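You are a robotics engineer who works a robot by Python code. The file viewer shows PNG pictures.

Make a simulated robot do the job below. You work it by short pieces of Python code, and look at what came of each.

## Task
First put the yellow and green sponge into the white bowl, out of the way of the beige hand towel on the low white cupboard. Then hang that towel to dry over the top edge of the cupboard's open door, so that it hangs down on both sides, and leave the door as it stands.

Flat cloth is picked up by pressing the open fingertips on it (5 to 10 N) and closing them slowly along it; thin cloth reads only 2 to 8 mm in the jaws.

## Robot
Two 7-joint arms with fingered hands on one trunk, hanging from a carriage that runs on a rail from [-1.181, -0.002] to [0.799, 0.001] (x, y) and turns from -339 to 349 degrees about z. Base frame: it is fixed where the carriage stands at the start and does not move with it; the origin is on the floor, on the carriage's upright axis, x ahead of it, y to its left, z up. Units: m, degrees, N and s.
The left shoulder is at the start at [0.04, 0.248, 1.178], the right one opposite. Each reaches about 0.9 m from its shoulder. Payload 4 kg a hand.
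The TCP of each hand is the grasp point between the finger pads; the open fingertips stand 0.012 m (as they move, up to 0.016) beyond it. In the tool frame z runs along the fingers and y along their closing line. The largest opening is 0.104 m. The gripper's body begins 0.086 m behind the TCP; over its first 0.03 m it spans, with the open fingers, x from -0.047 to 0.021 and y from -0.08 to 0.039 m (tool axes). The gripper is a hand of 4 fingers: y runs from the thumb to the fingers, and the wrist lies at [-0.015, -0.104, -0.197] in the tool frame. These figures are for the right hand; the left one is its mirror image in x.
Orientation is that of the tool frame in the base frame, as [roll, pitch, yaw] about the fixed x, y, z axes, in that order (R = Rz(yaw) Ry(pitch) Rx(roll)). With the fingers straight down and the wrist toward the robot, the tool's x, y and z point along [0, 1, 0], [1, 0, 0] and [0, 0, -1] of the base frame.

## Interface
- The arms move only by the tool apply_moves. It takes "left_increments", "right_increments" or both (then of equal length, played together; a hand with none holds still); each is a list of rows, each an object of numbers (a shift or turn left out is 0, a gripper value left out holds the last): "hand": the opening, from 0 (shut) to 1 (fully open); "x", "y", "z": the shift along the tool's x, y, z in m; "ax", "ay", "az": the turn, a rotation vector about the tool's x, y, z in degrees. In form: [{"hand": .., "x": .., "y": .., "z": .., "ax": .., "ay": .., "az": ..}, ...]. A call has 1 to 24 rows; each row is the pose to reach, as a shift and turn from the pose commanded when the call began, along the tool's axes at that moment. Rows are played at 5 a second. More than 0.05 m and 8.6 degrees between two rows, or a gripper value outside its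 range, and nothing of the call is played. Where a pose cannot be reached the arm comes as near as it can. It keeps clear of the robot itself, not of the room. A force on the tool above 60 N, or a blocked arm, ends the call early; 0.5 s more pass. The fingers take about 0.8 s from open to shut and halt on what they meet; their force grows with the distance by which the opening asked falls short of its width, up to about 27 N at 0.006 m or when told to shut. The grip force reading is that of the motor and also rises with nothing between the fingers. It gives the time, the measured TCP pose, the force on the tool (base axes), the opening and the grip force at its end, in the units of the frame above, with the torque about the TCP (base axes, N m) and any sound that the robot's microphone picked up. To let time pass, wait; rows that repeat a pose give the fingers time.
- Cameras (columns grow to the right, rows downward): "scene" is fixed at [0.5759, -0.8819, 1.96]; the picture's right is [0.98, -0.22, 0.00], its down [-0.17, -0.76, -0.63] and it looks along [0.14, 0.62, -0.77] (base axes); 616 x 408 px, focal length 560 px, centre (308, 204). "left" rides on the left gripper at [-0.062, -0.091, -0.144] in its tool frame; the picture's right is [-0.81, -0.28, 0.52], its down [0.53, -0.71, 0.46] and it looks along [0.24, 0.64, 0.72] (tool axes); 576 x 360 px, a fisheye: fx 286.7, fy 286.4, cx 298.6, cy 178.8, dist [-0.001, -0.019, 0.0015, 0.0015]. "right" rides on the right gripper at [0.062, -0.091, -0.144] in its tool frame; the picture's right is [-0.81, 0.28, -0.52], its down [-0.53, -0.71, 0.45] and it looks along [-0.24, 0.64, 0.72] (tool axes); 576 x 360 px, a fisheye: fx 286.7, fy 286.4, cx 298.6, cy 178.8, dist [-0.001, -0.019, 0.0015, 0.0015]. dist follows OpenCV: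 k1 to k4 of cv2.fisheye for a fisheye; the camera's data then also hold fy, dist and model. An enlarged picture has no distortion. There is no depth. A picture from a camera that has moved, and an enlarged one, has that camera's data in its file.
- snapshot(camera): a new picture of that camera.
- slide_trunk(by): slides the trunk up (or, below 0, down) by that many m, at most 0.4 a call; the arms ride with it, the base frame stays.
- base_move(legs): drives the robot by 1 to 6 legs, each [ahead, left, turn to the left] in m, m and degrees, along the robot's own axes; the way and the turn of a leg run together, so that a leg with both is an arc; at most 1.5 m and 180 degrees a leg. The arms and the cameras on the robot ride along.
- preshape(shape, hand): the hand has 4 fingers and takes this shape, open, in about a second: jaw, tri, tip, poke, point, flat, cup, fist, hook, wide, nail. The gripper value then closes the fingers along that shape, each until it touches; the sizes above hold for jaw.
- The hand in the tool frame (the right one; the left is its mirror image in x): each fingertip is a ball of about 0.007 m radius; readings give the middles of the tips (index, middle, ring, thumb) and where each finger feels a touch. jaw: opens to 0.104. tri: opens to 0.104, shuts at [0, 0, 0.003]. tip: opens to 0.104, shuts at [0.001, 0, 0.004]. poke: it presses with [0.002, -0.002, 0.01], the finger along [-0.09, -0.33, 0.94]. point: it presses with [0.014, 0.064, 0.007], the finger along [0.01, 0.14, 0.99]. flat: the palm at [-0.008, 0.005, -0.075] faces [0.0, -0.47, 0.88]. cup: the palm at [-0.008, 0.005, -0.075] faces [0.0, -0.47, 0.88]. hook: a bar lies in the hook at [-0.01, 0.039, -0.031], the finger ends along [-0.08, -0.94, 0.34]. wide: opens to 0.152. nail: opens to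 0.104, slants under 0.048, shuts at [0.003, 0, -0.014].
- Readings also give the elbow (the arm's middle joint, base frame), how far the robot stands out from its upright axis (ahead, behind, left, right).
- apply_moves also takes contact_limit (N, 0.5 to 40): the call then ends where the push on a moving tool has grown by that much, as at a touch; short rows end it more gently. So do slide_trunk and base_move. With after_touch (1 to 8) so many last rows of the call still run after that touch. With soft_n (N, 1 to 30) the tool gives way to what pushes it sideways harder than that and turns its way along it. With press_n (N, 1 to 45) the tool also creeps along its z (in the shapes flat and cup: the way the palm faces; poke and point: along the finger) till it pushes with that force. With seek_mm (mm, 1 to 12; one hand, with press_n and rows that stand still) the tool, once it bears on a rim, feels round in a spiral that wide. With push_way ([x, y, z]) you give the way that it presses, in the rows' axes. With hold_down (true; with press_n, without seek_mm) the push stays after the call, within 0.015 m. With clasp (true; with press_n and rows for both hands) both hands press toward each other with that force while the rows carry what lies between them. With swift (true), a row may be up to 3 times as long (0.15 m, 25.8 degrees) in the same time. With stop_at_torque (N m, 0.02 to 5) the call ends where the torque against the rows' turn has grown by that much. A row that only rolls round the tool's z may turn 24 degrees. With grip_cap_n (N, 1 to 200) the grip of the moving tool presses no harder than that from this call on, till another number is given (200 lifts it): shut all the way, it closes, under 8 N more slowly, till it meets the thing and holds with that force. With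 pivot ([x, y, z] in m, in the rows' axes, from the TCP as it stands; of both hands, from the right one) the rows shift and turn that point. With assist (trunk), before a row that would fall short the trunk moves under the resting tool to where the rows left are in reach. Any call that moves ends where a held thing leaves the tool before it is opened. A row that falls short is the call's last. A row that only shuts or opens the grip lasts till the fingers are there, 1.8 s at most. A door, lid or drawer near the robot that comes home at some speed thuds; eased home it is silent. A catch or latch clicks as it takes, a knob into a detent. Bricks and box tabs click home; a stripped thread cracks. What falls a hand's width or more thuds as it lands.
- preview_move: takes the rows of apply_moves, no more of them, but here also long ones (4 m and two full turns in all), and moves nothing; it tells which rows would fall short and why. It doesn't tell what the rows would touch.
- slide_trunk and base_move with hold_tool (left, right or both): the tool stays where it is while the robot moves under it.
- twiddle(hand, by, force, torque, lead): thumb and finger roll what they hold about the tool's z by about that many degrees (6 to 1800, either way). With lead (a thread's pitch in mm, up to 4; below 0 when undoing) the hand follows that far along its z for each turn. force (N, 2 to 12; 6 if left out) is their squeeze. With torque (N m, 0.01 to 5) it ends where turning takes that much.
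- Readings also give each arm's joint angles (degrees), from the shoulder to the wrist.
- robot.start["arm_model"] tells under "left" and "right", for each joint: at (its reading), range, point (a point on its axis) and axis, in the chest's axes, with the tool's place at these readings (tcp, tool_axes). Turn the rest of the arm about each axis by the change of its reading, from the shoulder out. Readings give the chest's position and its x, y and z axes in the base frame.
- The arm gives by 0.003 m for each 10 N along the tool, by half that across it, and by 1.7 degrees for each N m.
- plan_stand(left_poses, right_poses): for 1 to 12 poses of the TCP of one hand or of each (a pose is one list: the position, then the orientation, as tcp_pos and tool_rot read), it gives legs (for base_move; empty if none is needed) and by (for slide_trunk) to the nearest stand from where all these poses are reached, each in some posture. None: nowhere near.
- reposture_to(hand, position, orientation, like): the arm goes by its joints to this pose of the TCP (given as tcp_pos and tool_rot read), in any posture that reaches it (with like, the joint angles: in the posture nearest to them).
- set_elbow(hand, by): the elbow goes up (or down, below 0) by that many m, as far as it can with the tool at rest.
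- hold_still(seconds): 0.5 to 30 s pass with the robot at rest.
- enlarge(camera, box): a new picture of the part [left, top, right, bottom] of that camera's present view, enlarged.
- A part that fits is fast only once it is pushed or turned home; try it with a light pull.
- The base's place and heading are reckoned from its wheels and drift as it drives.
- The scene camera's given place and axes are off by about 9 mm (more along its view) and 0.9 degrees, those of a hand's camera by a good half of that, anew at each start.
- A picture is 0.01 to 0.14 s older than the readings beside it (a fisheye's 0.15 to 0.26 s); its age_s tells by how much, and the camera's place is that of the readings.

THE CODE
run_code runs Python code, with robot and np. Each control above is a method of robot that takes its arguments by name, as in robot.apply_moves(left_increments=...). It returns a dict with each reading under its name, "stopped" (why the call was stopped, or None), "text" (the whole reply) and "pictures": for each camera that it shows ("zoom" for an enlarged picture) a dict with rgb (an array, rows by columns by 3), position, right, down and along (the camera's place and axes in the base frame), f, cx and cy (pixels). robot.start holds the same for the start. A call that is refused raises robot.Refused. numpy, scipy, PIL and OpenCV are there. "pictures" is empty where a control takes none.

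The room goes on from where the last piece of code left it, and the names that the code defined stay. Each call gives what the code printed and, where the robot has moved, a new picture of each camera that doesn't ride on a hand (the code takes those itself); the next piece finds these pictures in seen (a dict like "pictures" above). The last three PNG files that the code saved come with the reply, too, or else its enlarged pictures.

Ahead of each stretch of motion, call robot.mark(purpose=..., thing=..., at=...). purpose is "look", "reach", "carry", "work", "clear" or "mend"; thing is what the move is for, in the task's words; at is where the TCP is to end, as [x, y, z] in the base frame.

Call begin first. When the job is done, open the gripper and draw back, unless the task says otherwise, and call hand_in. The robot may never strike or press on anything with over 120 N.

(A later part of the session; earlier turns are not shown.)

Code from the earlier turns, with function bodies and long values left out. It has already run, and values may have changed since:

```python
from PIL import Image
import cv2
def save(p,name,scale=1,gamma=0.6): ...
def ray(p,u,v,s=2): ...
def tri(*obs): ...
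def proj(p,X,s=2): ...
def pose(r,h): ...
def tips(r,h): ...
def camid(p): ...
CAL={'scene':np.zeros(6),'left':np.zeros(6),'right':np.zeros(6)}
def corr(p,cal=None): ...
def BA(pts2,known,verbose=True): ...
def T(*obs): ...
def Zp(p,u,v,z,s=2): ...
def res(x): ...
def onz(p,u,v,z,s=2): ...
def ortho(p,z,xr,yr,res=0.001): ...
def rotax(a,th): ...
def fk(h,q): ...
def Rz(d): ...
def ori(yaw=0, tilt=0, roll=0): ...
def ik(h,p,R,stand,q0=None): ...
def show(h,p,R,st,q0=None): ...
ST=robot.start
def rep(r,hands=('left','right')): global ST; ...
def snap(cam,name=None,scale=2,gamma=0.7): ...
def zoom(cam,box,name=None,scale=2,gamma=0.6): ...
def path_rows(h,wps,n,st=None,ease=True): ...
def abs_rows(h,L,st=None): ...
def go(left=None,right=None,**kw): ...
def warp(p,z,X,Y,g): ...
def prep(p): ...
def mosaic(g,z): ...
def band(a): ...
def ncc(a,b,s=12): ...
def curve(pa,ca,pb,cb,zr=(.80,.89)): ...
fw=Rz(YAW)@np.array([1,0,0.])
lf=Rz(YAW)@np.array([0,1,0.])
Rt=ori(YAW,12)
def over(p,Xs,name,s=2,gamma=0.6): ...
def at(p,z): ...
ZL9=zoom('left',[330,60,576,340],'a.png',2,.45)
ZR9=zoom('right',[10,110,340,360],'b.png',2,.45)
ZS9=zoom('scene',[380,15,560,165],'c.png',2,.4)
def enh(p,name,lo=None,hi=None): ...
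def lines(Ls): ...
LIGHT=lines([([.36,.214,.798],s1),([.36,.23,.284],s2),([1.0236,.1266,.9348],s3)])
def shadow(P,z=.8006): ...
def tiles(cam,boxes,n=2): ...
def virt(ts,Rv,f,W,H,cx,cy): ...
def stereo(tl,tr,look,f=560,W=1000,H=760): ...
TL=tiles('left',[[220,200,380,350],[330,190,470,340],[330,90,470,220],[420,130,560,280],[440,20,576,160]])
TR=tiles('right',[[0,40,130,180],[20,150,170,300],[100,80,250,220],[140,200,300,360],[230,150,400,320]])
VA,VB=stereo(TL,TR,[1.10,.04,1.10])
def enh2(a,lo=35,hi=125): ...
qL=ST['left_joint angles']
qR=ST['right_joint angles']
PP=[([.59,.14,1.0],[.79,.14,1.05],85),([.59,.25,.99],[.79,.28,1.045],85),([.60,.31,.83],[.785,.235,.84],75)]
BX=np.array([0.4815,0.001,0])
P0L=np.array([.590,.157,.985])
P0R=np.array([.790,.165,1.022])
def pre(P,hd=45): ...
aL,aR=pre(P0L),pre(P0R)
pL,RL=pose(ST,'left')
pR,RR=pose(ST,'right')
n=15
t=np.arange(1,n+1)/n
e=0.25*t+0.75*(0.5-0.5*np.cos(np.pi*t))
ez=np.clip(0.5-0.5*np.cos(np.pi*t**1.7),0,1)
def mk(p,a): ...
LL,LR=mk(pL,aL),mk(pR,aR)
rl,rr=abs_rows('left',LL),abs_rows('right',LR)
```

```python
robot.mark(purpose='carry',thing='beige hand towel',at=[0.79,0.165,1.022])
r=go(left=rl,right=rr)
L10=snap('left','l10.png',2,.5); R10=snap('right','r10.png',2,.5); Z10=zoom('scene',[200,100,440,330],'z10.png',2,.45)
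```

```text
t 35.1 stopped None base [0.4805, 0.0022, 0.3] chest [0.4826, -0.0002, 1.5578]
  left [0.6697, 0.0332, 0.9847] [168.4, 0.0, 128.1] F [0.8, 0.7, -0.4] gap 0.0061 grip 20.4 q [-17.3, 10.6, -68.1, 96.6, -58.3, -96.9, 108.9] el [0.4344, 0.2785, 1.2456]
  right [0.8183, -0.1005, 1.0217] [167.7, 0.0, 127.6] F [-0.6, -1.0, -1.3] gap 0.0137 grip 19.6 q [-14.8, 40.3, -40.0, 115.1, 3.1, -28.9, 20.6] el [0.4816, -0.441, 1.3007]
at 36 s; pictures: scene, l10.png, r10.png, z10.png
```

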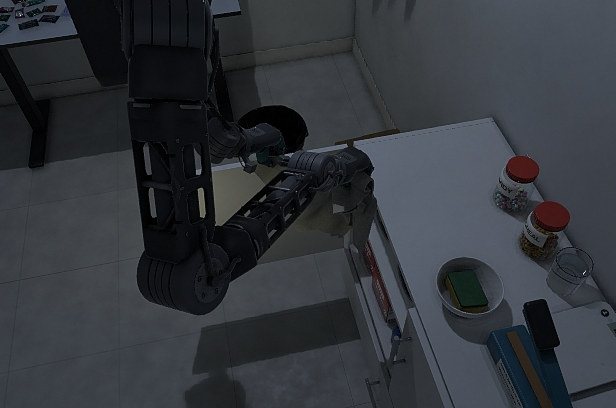

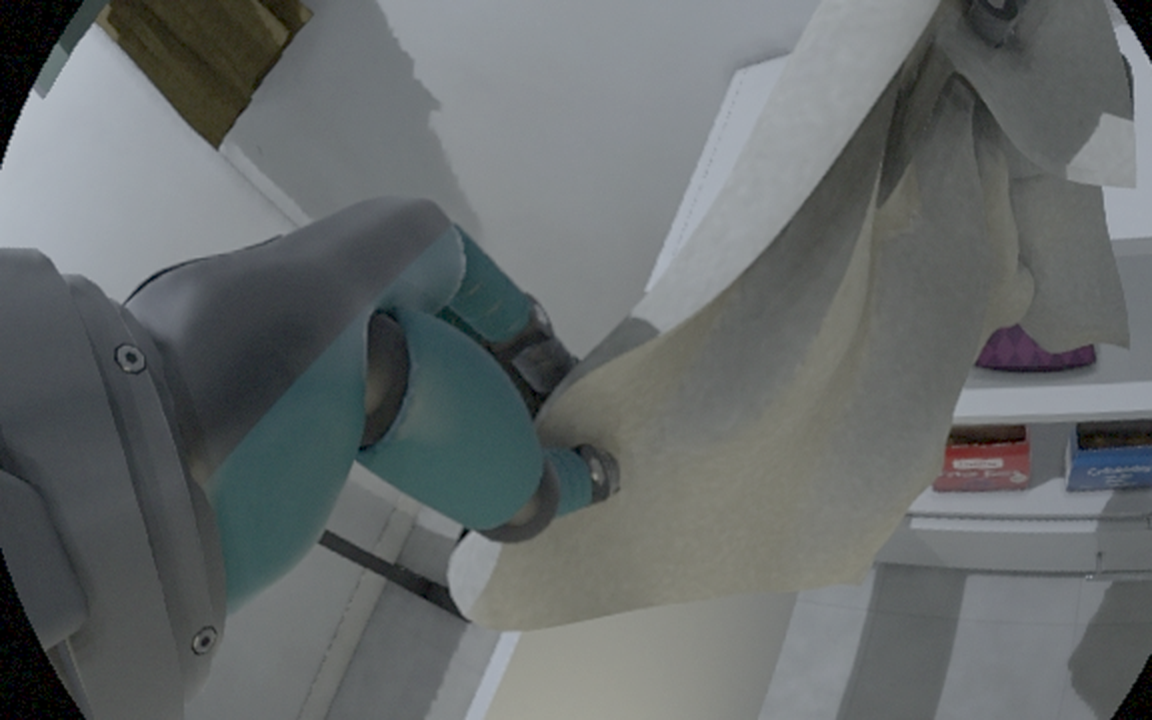

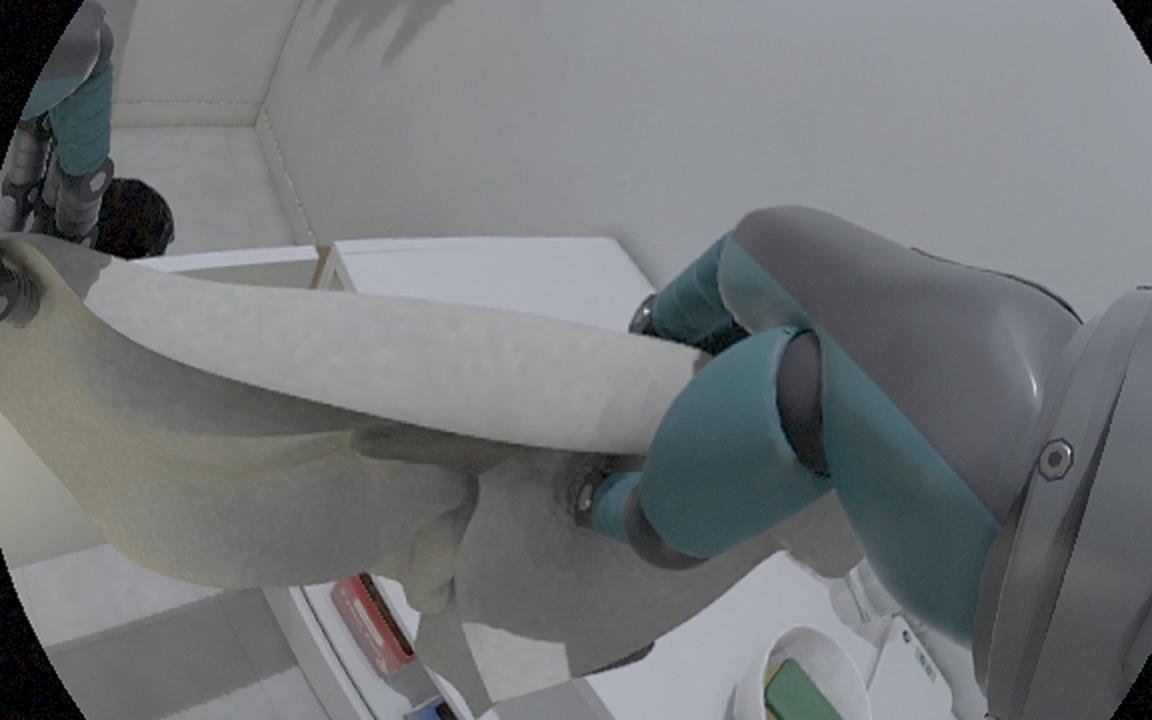

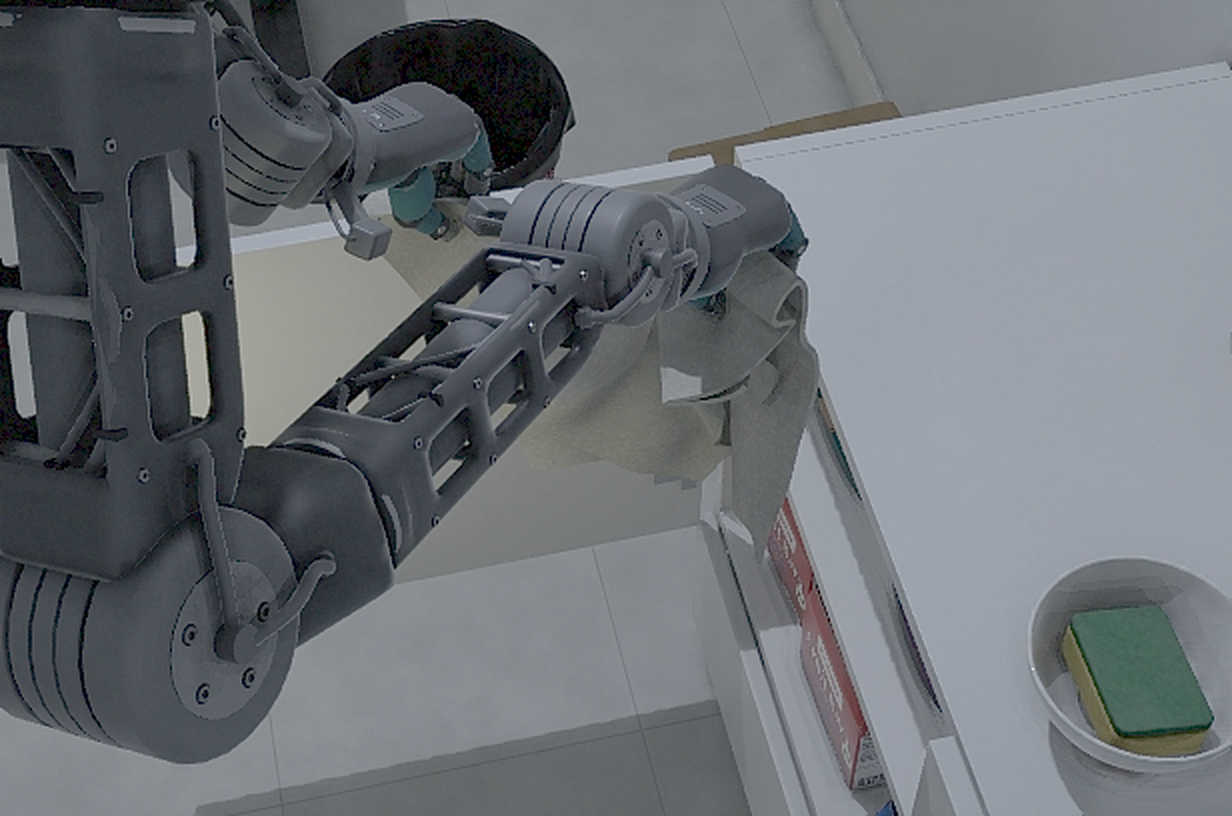

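```python
ZS11=zoom('scene',[265,150,405,270]); enh(ZS11,'a.png'); ZL11=zoom('left',[380,30,576,330]); enh(ZL11,'b.png'); ZR11=zoom('right',[30,170,330,360]); enh(ZR11,'c.png')
```

```text
at 36 s; pictures: a.png, b.png, c.png
```

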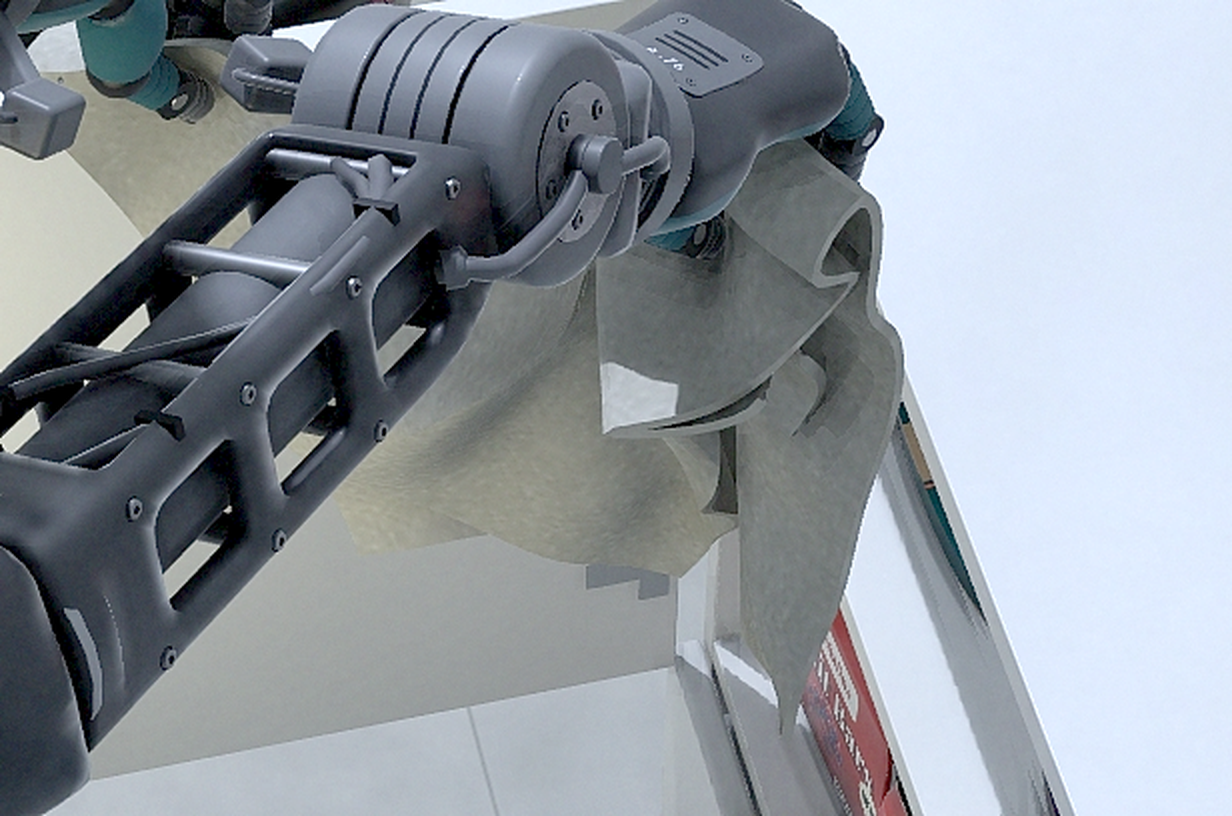

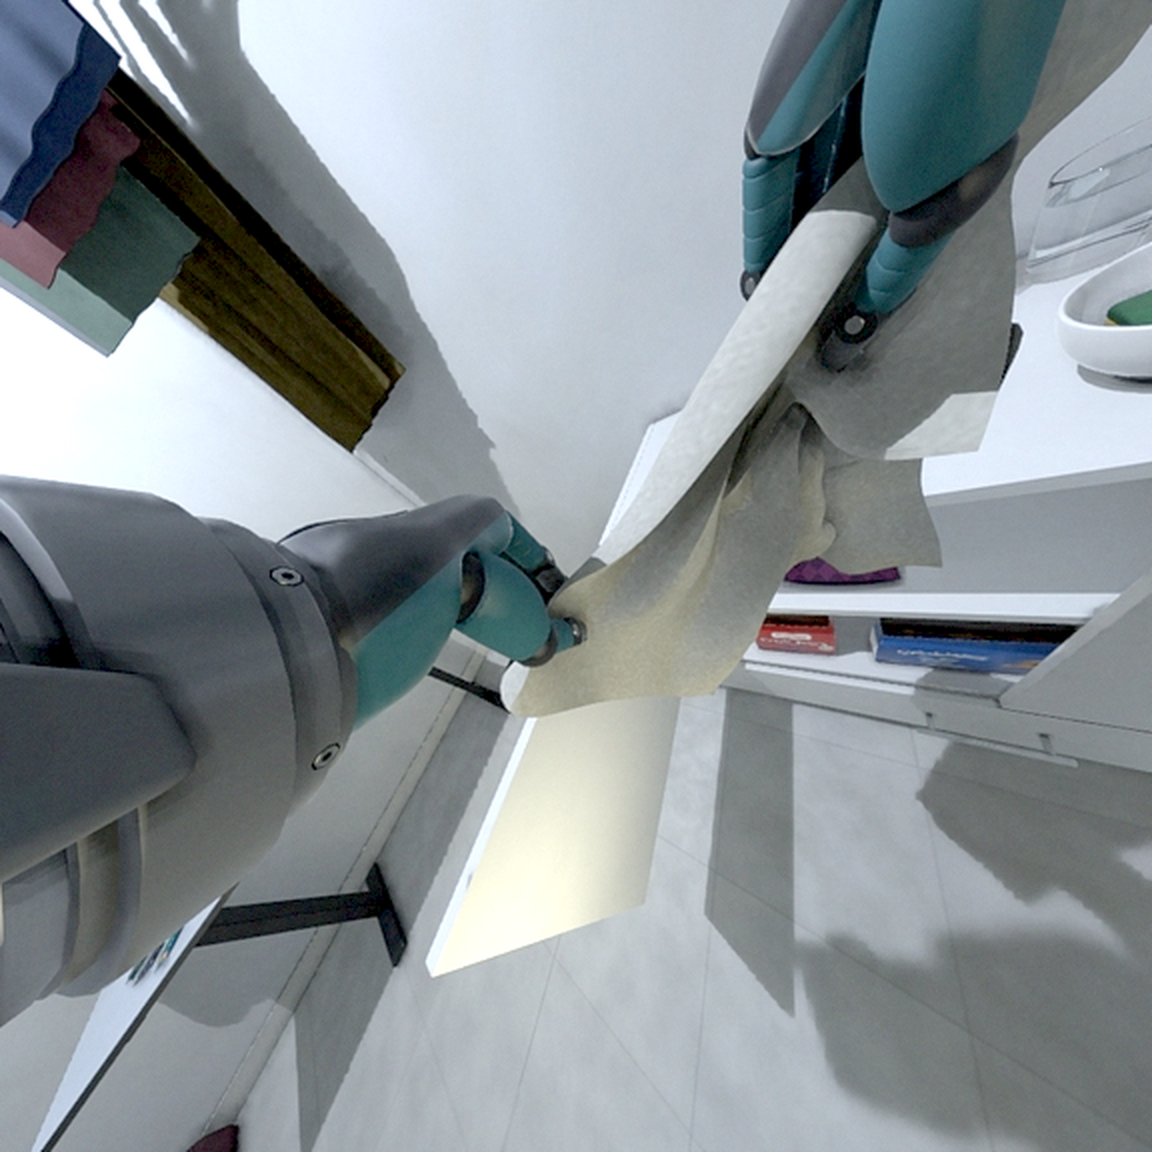

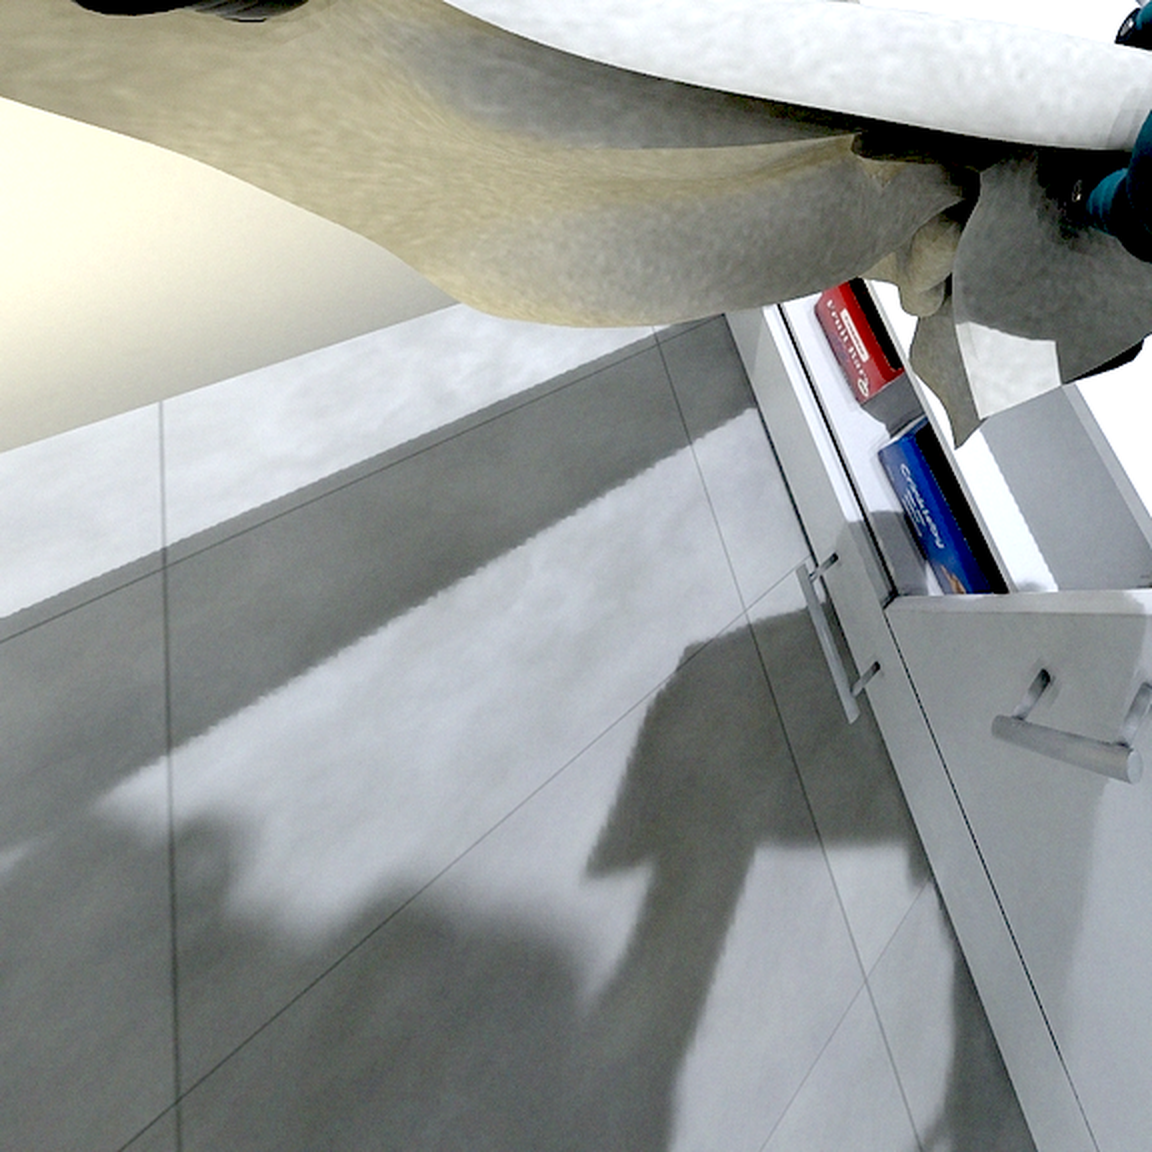

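```python
pR,_=pose(ST,'right'); pL,_=pose(ST,'left')
def rel(P): d=np.array(P)-pR; return np.round([d@fw,d@lf,d[2]],3)
for nm,o in {'BR':[(ZS11,781,735),(ZL11,941,567),(ZR11,956,448)],'BL':[(ZS11,358,550),(ZL11,712,694)],'hem2':[(ZS11,745,650),(ZR11,911,352)],'flap':[(ZS11,604,433),(ZL11,976,451),(ZR11,976,420)],'dark':[(ZS11,703,512),(ZR11,895,272)]}.items():
    P,e=T(*o); print(nm,P,e,rel(P))
for z in(.68,.7,.72,.74,.76,.8): P=Zp(ZS11,680,577,z); print('mid?',P.round(3),rel(P),np.linalg.norm(P-pR).round(3),proj(corr(ZL11),P).round(),proj(corr(ZR11),P).round())
for uv in[(586,872),(690,645),(655,705),(640,868)]:
    S=Zp(ZR11,*uv,0); print(uv,S.round(3),[(z,rel(S+(LIGHT-S)*z/LIGHT[2])) for z in(.7,.8,.9,1.0)])
```

```text
BR [ 0.831  -0.1677  0.8101] [0.0006, 0.0021, 0.0025] [-0.031 -0.061 -0.212]
BL [0.7117 0.0183 0.7138] [0.0015, 0.0015] [-0.011  0.159 -0.308]
hem2 [ 0.8363 -0.1135  0.7903] [0.0037, 0.0037] [ 0.006 -0.021 -0.231]
flap [ 0.77   -0.1433  0.9742] [0.0008, 0.002, 0.0024] [-0.064 -0.004 -0.048]
dark [ 0.8313 -0.0712  0.8249] [0.0054, 0.0054] [ 0.028  0.015 -0.197]
mid? [ 0.84  -0.002  0.68 ] [ 0.078  0.064 -0.342] 0.356 [743. 620.] [802. 263.]
mid? [ 0.836 -0.016  0.7  ] [ 0.066  0.056 -0.322] 0.333 [751. 617.] [809. 271.]
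mid? [ 0.832 -0.03   0.72 ] [ 0.055  0.047 -0.302] 0.31 [760. 613.] [818. 280.]
mid? [ 0.828 -0.043  0.74 ] [ 0.043  0.039 -0.282] 0.288 [771. 608.] [827. 290.]
mid? [ 0.824 -0.057  0.76 ] [ 0.031  0.031 -0.262] 0.265 [782. 603.] [837. 301.]
mid? [ 0.816 -0.085  0.8  ] [ 0.008  0.014 -0.222] 0.222 [812. 590.] [860. 327.]
(586, 872) [ 0.647 -0.352  0.   ] [(0.7, array([-0.132,  0.153, -0.322])), (0.8, array([-0.11 ,  0.188, -0.222])), (0.9, array([-0.088,  0.223, -0.122])), (1.0, array([-0.065,  0.259, -0.022]))]
(690, 645) [ 0.768 -0.243  0.   ] [(0.7, array([-0.011,  0.162, -0.322])), (0.8, array([ 0.005,  0.196, -0.222])), (0.9, array([ 0.022,  0.231, -0.122])), (1.0, array([ 0.038,  0.266, -0.022]))]
(655, 705) [ 0.725 -0.27   0.   ] [(0.7, array([-0.049,  0.165, -0.322])), (0.8, array([-0.031,  0.2  , -0.222])), (0.9, array([-0.012,  0.234, -0.122])), (1.0, array([ 0.006,  0.269, -0.022]))]
(640, 868) [ 0.684 -0.389  0.   ] [(0.7, array([-0.128,  0.115, -0.322])), (0.8, array([-0.106,  0.152, -0.222])), (0.9, array([-0.083,  0.189, -0.122])), (1.0, array([-0.061,  0.226, -0.022]))]
at 36 s; pictures: none, as the robot has not moved
```

```python
robot.mark(purpose='carry',thing='beige hand towel',at=[0.79,0.165,1.022])
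r=rep(robot.base_move(legs=[[0,0,45]]))
```

```text
t 39.4 stopped None base [0.4864, 0.0019, 44.9] chest [0.4842, -0.0, 1.5576]
  left [0.594, 0.1553, 0.9853] [168.3, -0.1, 172.5] F [-0.8, 0.5, -0.4] gap 0.0055 grip 19.8 q [-17.3, 10.6, -68.1, 96.6, -58.3, -96.9, 108.9] el [0.2571, 0.163, 1.2444]
  right [0.7929, 0.1644, 1.0213] [167.7, 0.0, 172.2] F [0.7, -0.2, 0.5] gap 0.0115 grip 19.8 q [-14.8, 40.2, -40.0, 115.0, 3.0, -28.9, 20.6] el [0.7938, -0.3182, 1.3023]
at 40 s; pictures: scene
```

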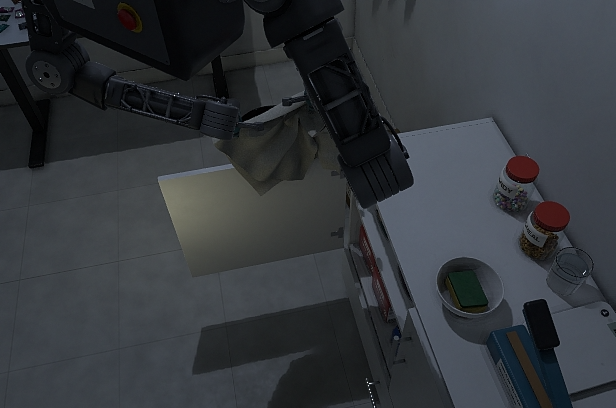

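```python
r=rep(robot.snapshot(camera='scene'))
ZS12=zoom('scene',[150,70,380,250]); enh(ZS12,'a.png'); L12=snap('left','b.png',2,.5); R12=snap('right','c.png',2,.5)
```

```text
Traceback (most recent call last):
  File "code40", line 2, in <module>
    r=rep(robot.snapshot(camera='scene'))
  File "code10", line 7, in rep
    print('t',r['t'],'stopped',r['stopped'],'base',r.get('robot x, y, heading'),'chest',r.get('chest position'))
              ~^^^^^
KeyError: 't'
at 40 s; pictures: none, as the robot has not moved
```

```python
ST=r
ZS12=zoom('scene',[150,70,380,250]); enh(ZS12,'a.png'); L12=snap('left','b.png',2,.5); R12=snap('right','c.png',2,.5)
print(L12['position'],R12['position'])
```

```text
[0.64   0.0292 1.1071] [0.7157 0.0551 1.14  ]
at 41 s; pictures: a.png, b.png, c.png
```

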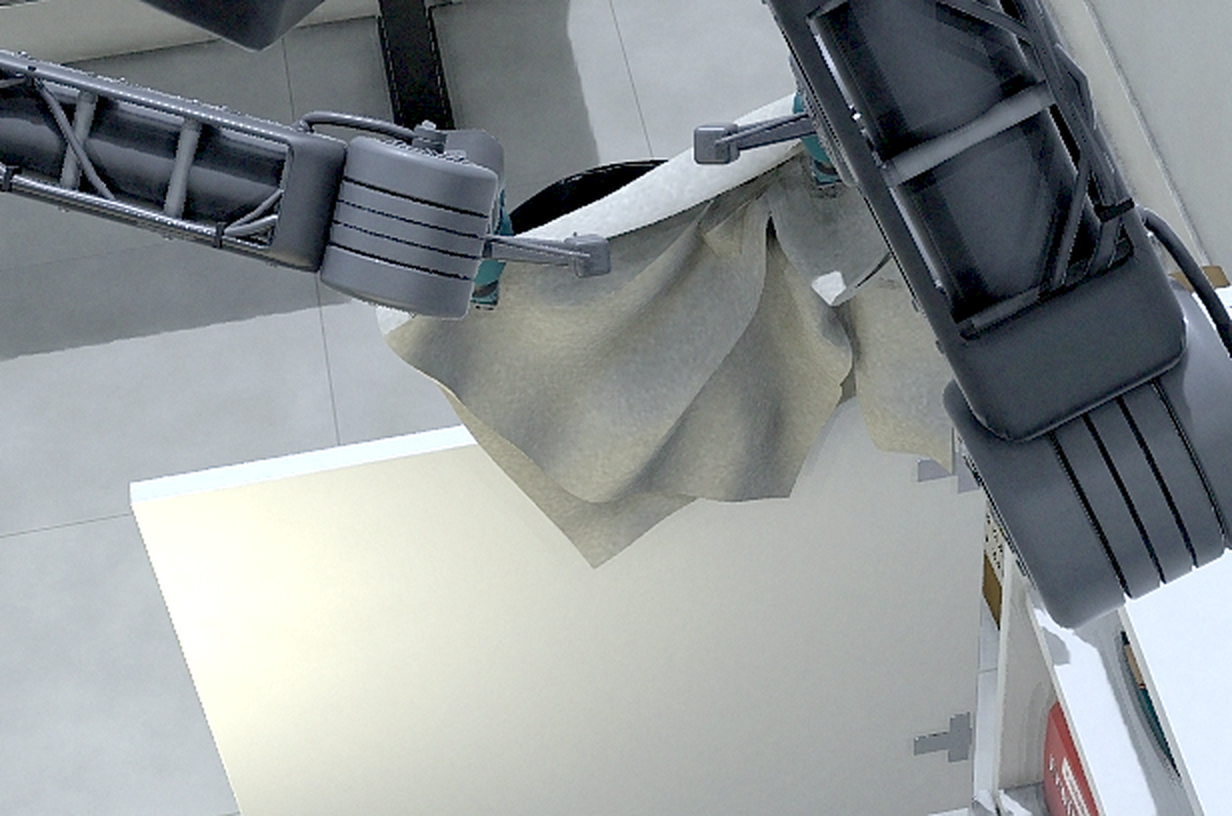

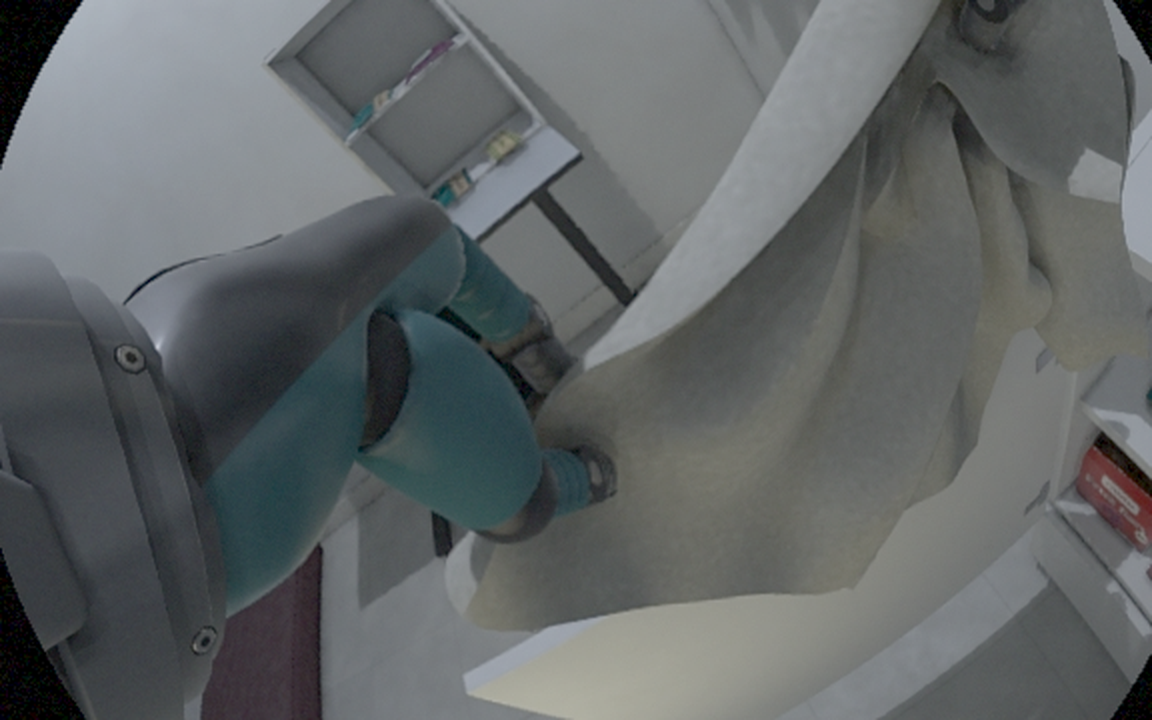

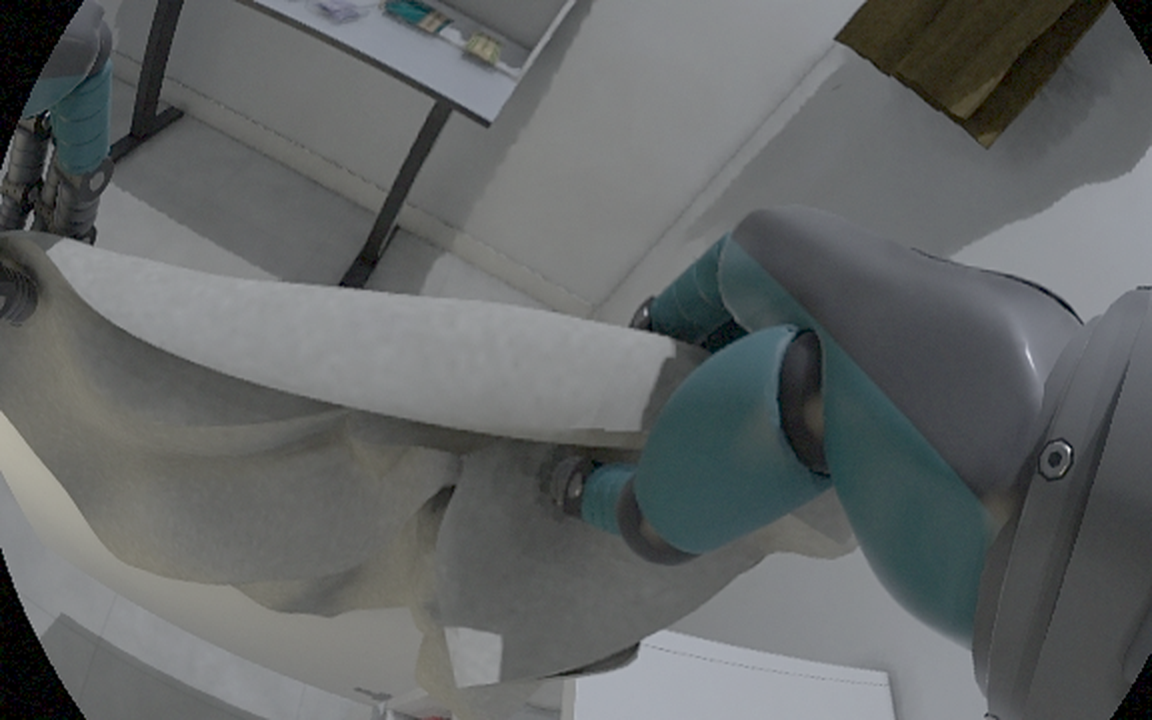

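```python
def avg(cam,box,n=4): return tiles(cam,[box],n)[0]
a=avg('scene',[205,125,305,200]); enh(a,'a.png'); b=avg('scene',[265,105,355,190]); enh(b,'b.png'); c=avg('left',[380,130,560,320]); enh(c,'c.png')
ZS13,ZS14,ZL13=a,b,c
```

```text
at 41 s; pictures: a.png, b.png, c.png
```

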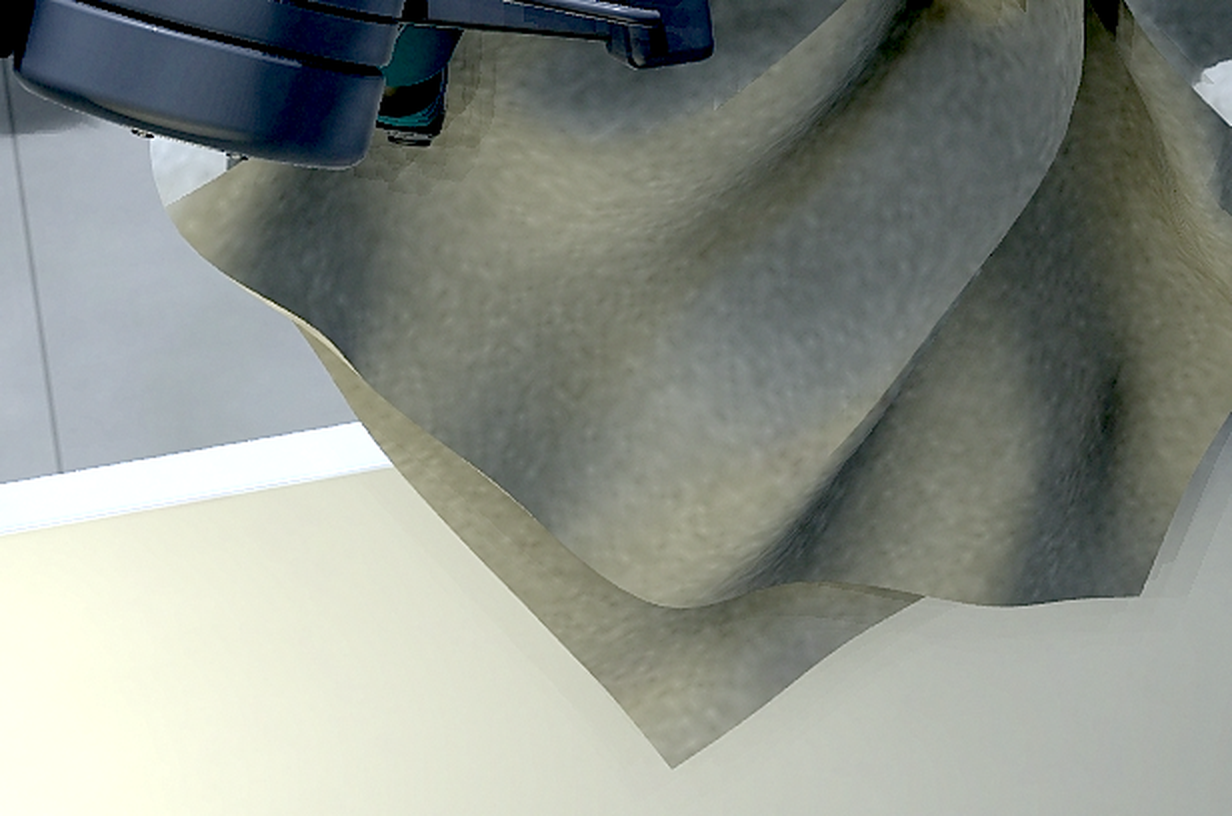

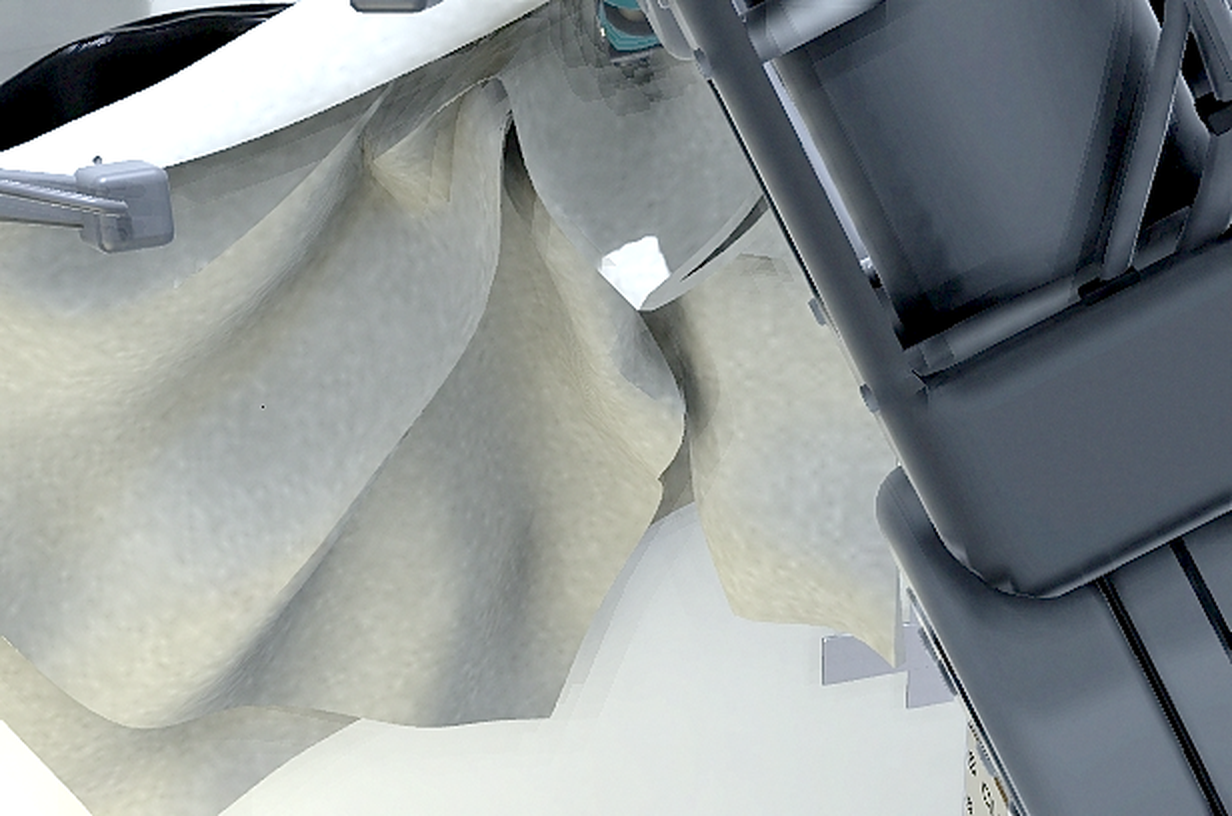

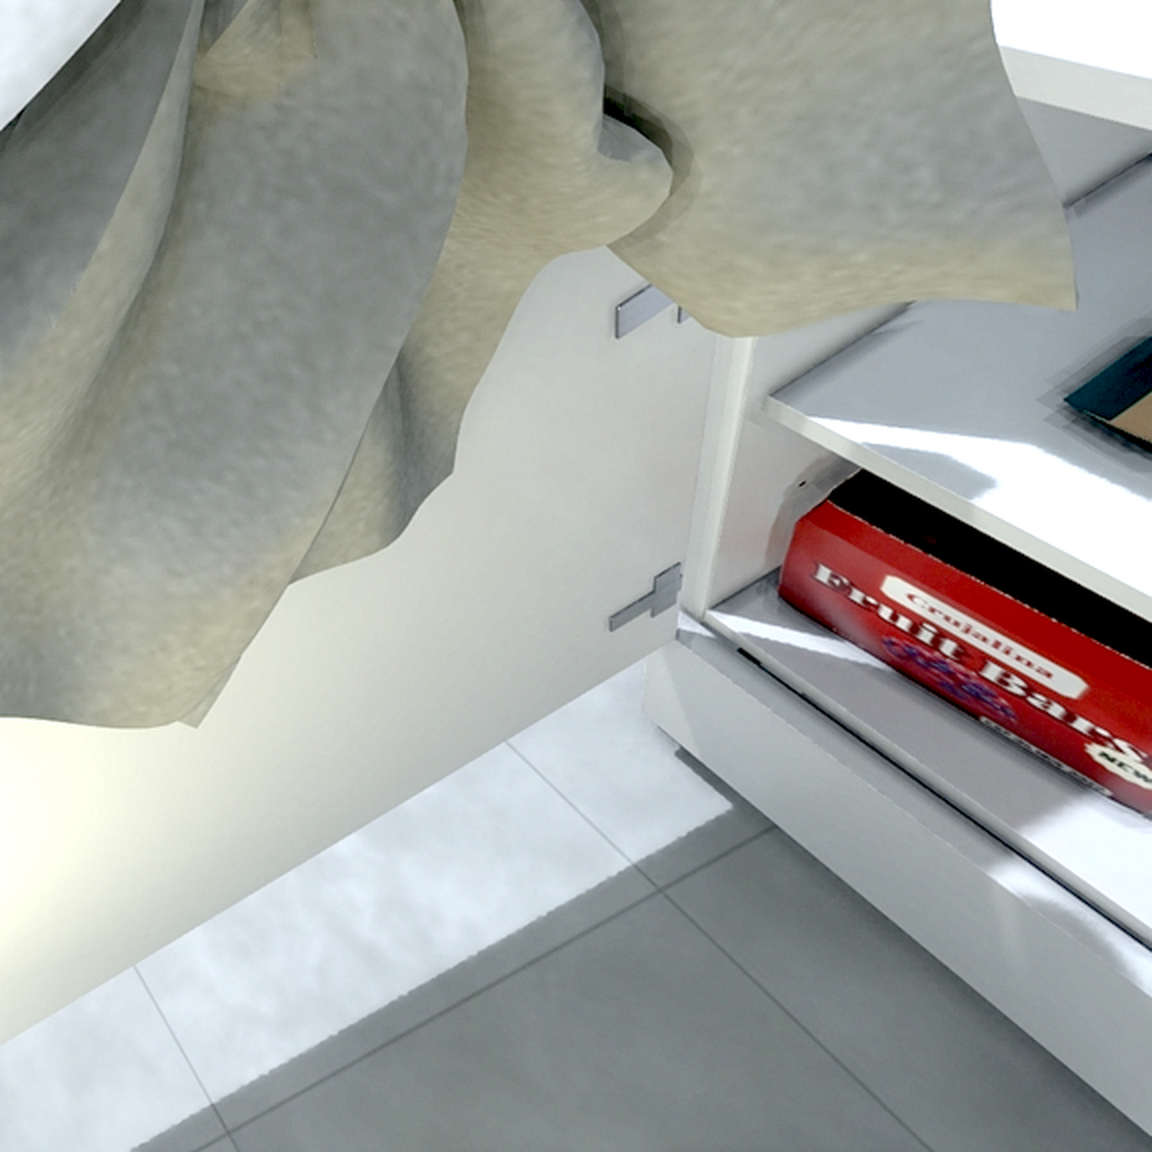

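```python
ZR13=avg('right',[20,200,270,360]); enh(ZR13,'a.png')
for nm,o in {'far-left corner':[(ZS13,673,768),(ZL13,196,727)],'near corner':[(ZS13,1140,597),(ZL13,453,470)],'BR':[(ZS14,895,667),(ZL13,1076,309)],'hem2':[(ZS14,735,617),(ZL13,728,336)],'near hem':[(ZS14,660,478),(ZL13,560,255)],'door free':[(ZS12,133,504),(L12,468,694)],'Ltop':[(ZS13,165,207),(L12,464,615)]}.items(): print(nm,*T(*o))
print('near left edge'); curve(ZS13,[(300,320),(400,410),(500,490),(600,575),(680,606)],L12,[(470,620),(520,631),(570,622),(620,612),(700,601),(780,594),(835,593),(870,565),(905,510)],zr=(.7,1.0))
curve(ZS13,[(900,592),(1000,605),(1080,600)],ZL13,[(240,650),(292,583),(340,567),(390,545),(420,505),(453,470)],zr=(.7,1.0))
```

```text
far-left corner [0.6309 0.167  0.7126] [0.0012, 0.0012]
near corner [0.764  0.191  0.7186] [0.0008, 0.0008]
BR [0.8502 0.1087 0.8086] [0.0013, 0.0013]
hem2 [0.8123 0.1469 0.7994] [0.0008, 0.0008]
near hem [0.7971 0.1786 0.8275] [0.002, 0.002]
door free [0.361  0.2115 0.7992] [0.0, 0.0]
Ltop [0.5346 0.1252 0.9867] [0.0004, 0.0004]
near left edge
    (300, 320) [0.5592 0.1262 0.9435] 0.2
    (400, 410) [0.5781 0.1351 0.899 ] 0.3
    (500, 490) [0.5983 0.1364 0.864 ] 0.1
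    (600, 575) [0.6191 0.1325 0.8315] 0.1
    (680, 606) [0.6378 0.1359 0.811 ] 0.3
    (900, 592) [0.6967 0.1639 0.7695] 0.1
    (1000, 605) [0.7232 0.1682 0.7525] 0.3
    (1080, 600) [0.7468 0.1823 0.7325] 0.1
at 41 s; pictures: a.png
```

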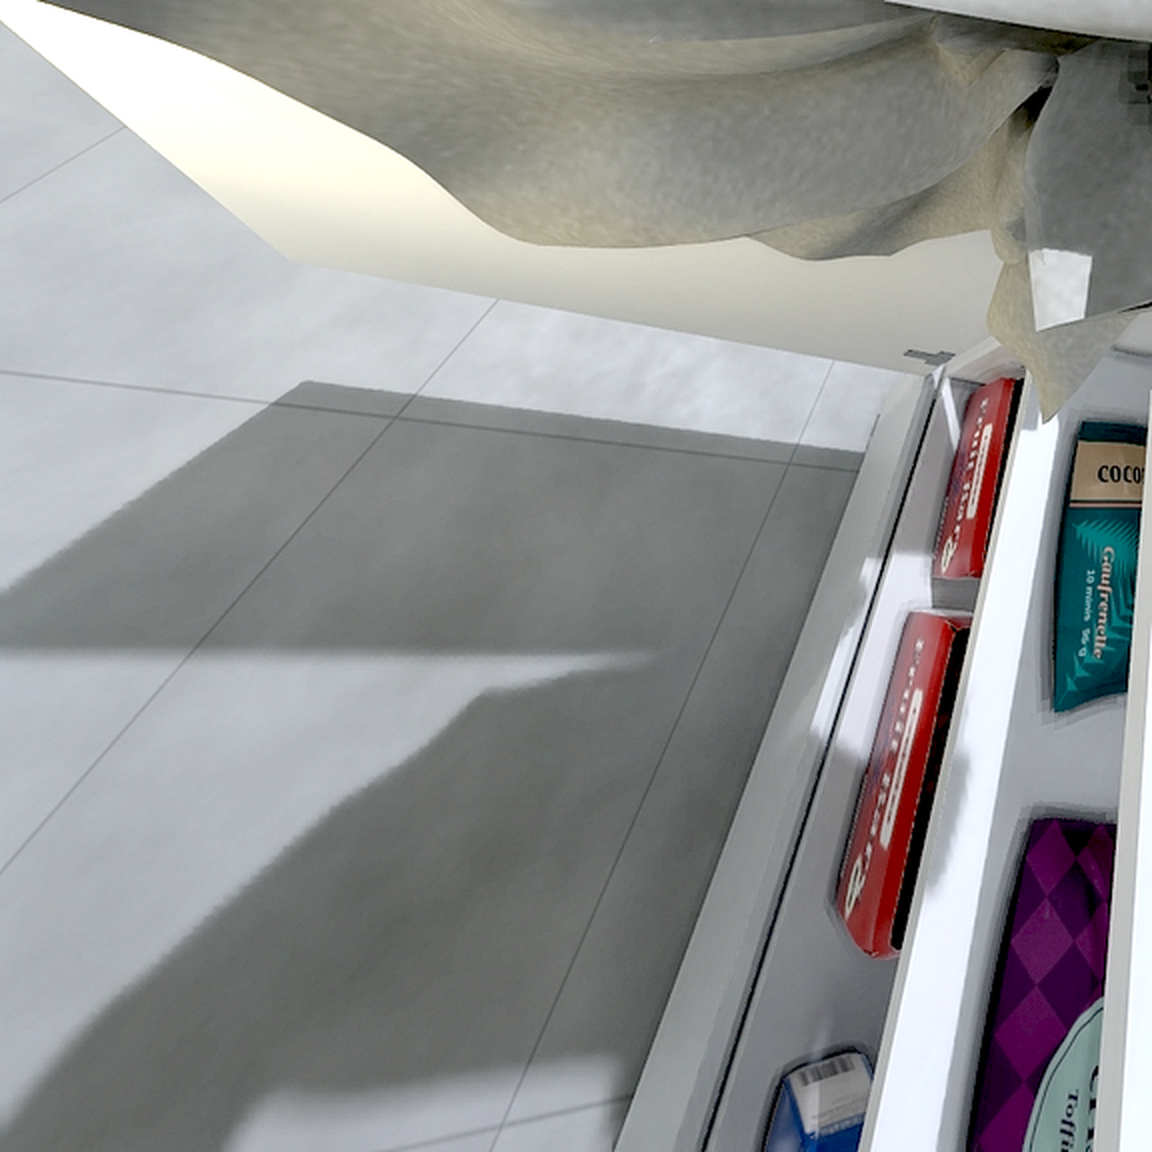

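```python
print(L12['position'],ST['left_tcp_pos'])
ST=dict(ST)
for h,p in(('left',L12),('right',R12)):
    pp,RR=pose(ST,h); off=np.array([-.062 if h=='left' else .062,-.091,-.144]); print(h,np.array(p['position'])-(pp+RR@off))
rl=path_rows('left',[([.601,.205,1.010],ori(88,12),None)],8)
rr=path_rows('right',[([.787,.285,1.025],ori(97,15),None)],8)
print(robot.preview_move(left_increments=rl,right_increments=rr)['text'])
```

```text
[0.64   0.0292 1.1071] [0.594, 0.1553, 0.9853]
left [-0.00023892 -0.00068099 -0.00064604]
right [ 0.00045626  0.00076671 -0.0026088 ]
every row is in reach
left fingertips at the last pose, as now bent (base frame): [[0.605, 0.214, 1.008], [0.589, 0.212, 1.008], [0.572, 0.209, 1.01], [0.6, 0.196, 1.007]]
right fingertips at the last pose, as now bent (base frame): [[0.78, 0.299, 1.025], [0.798, 0.299, 1.025], [0.814, 0.296, 1.027], [0.783, 0.278, 1.022]]
at 41 s; pictures: scene
```

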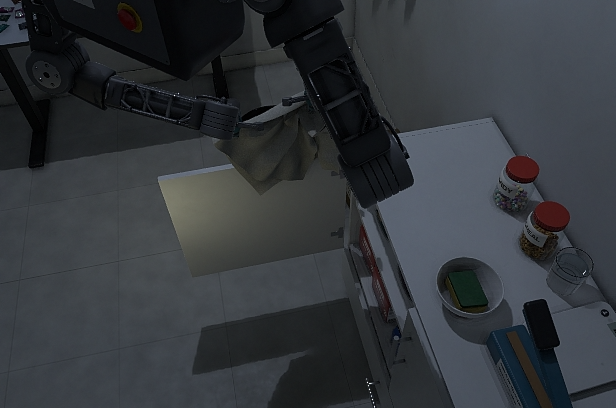

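```python
robot.mark(purpose='carry',thing='beige hand towel',at=[0.787,0.285,1.025])
r=go(left=rl,right=rr)
```

```text
t 43.2 stopped None base [0.4864, 0.0019, 44.9] chest [0.4841, -0.0001, 1.5576]
  left [0.5995, 0.204, 1.0101] [168.0, -0.2, 178.1] F [0.8, 0.1, -0.4] gap 0.0055 grip 19.8 q [-16.3, 12.0, -62.7, 102.7, -56.0, -99.3, 105.4] el [0.2555, 0.1787, 1.2429]
  right [0.7889, 0.283, 1.0243] [164.8, 0.0, -173.0] F [0.7, 0.3, -1.2] gap 0.0112 grip 20.3 q [14.2, 34.4, -59.7, 99.6, 25.7, -25.7, 5.3] el [0.8593, -0.2026, 1.2872]
at 43 s; pictures: scene
```

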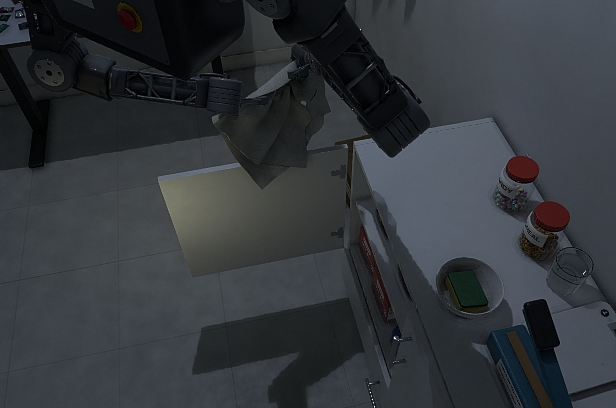

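```python
ZS15=avg('scene',[195,80,375,220]); enh(ZS15,'a.png'); L15=snap('left','b.png',2,.5); R15=snap('right','c.png',2,.5)
```

```text
at 45 s; pictures: a.png, b.png, c.png
```

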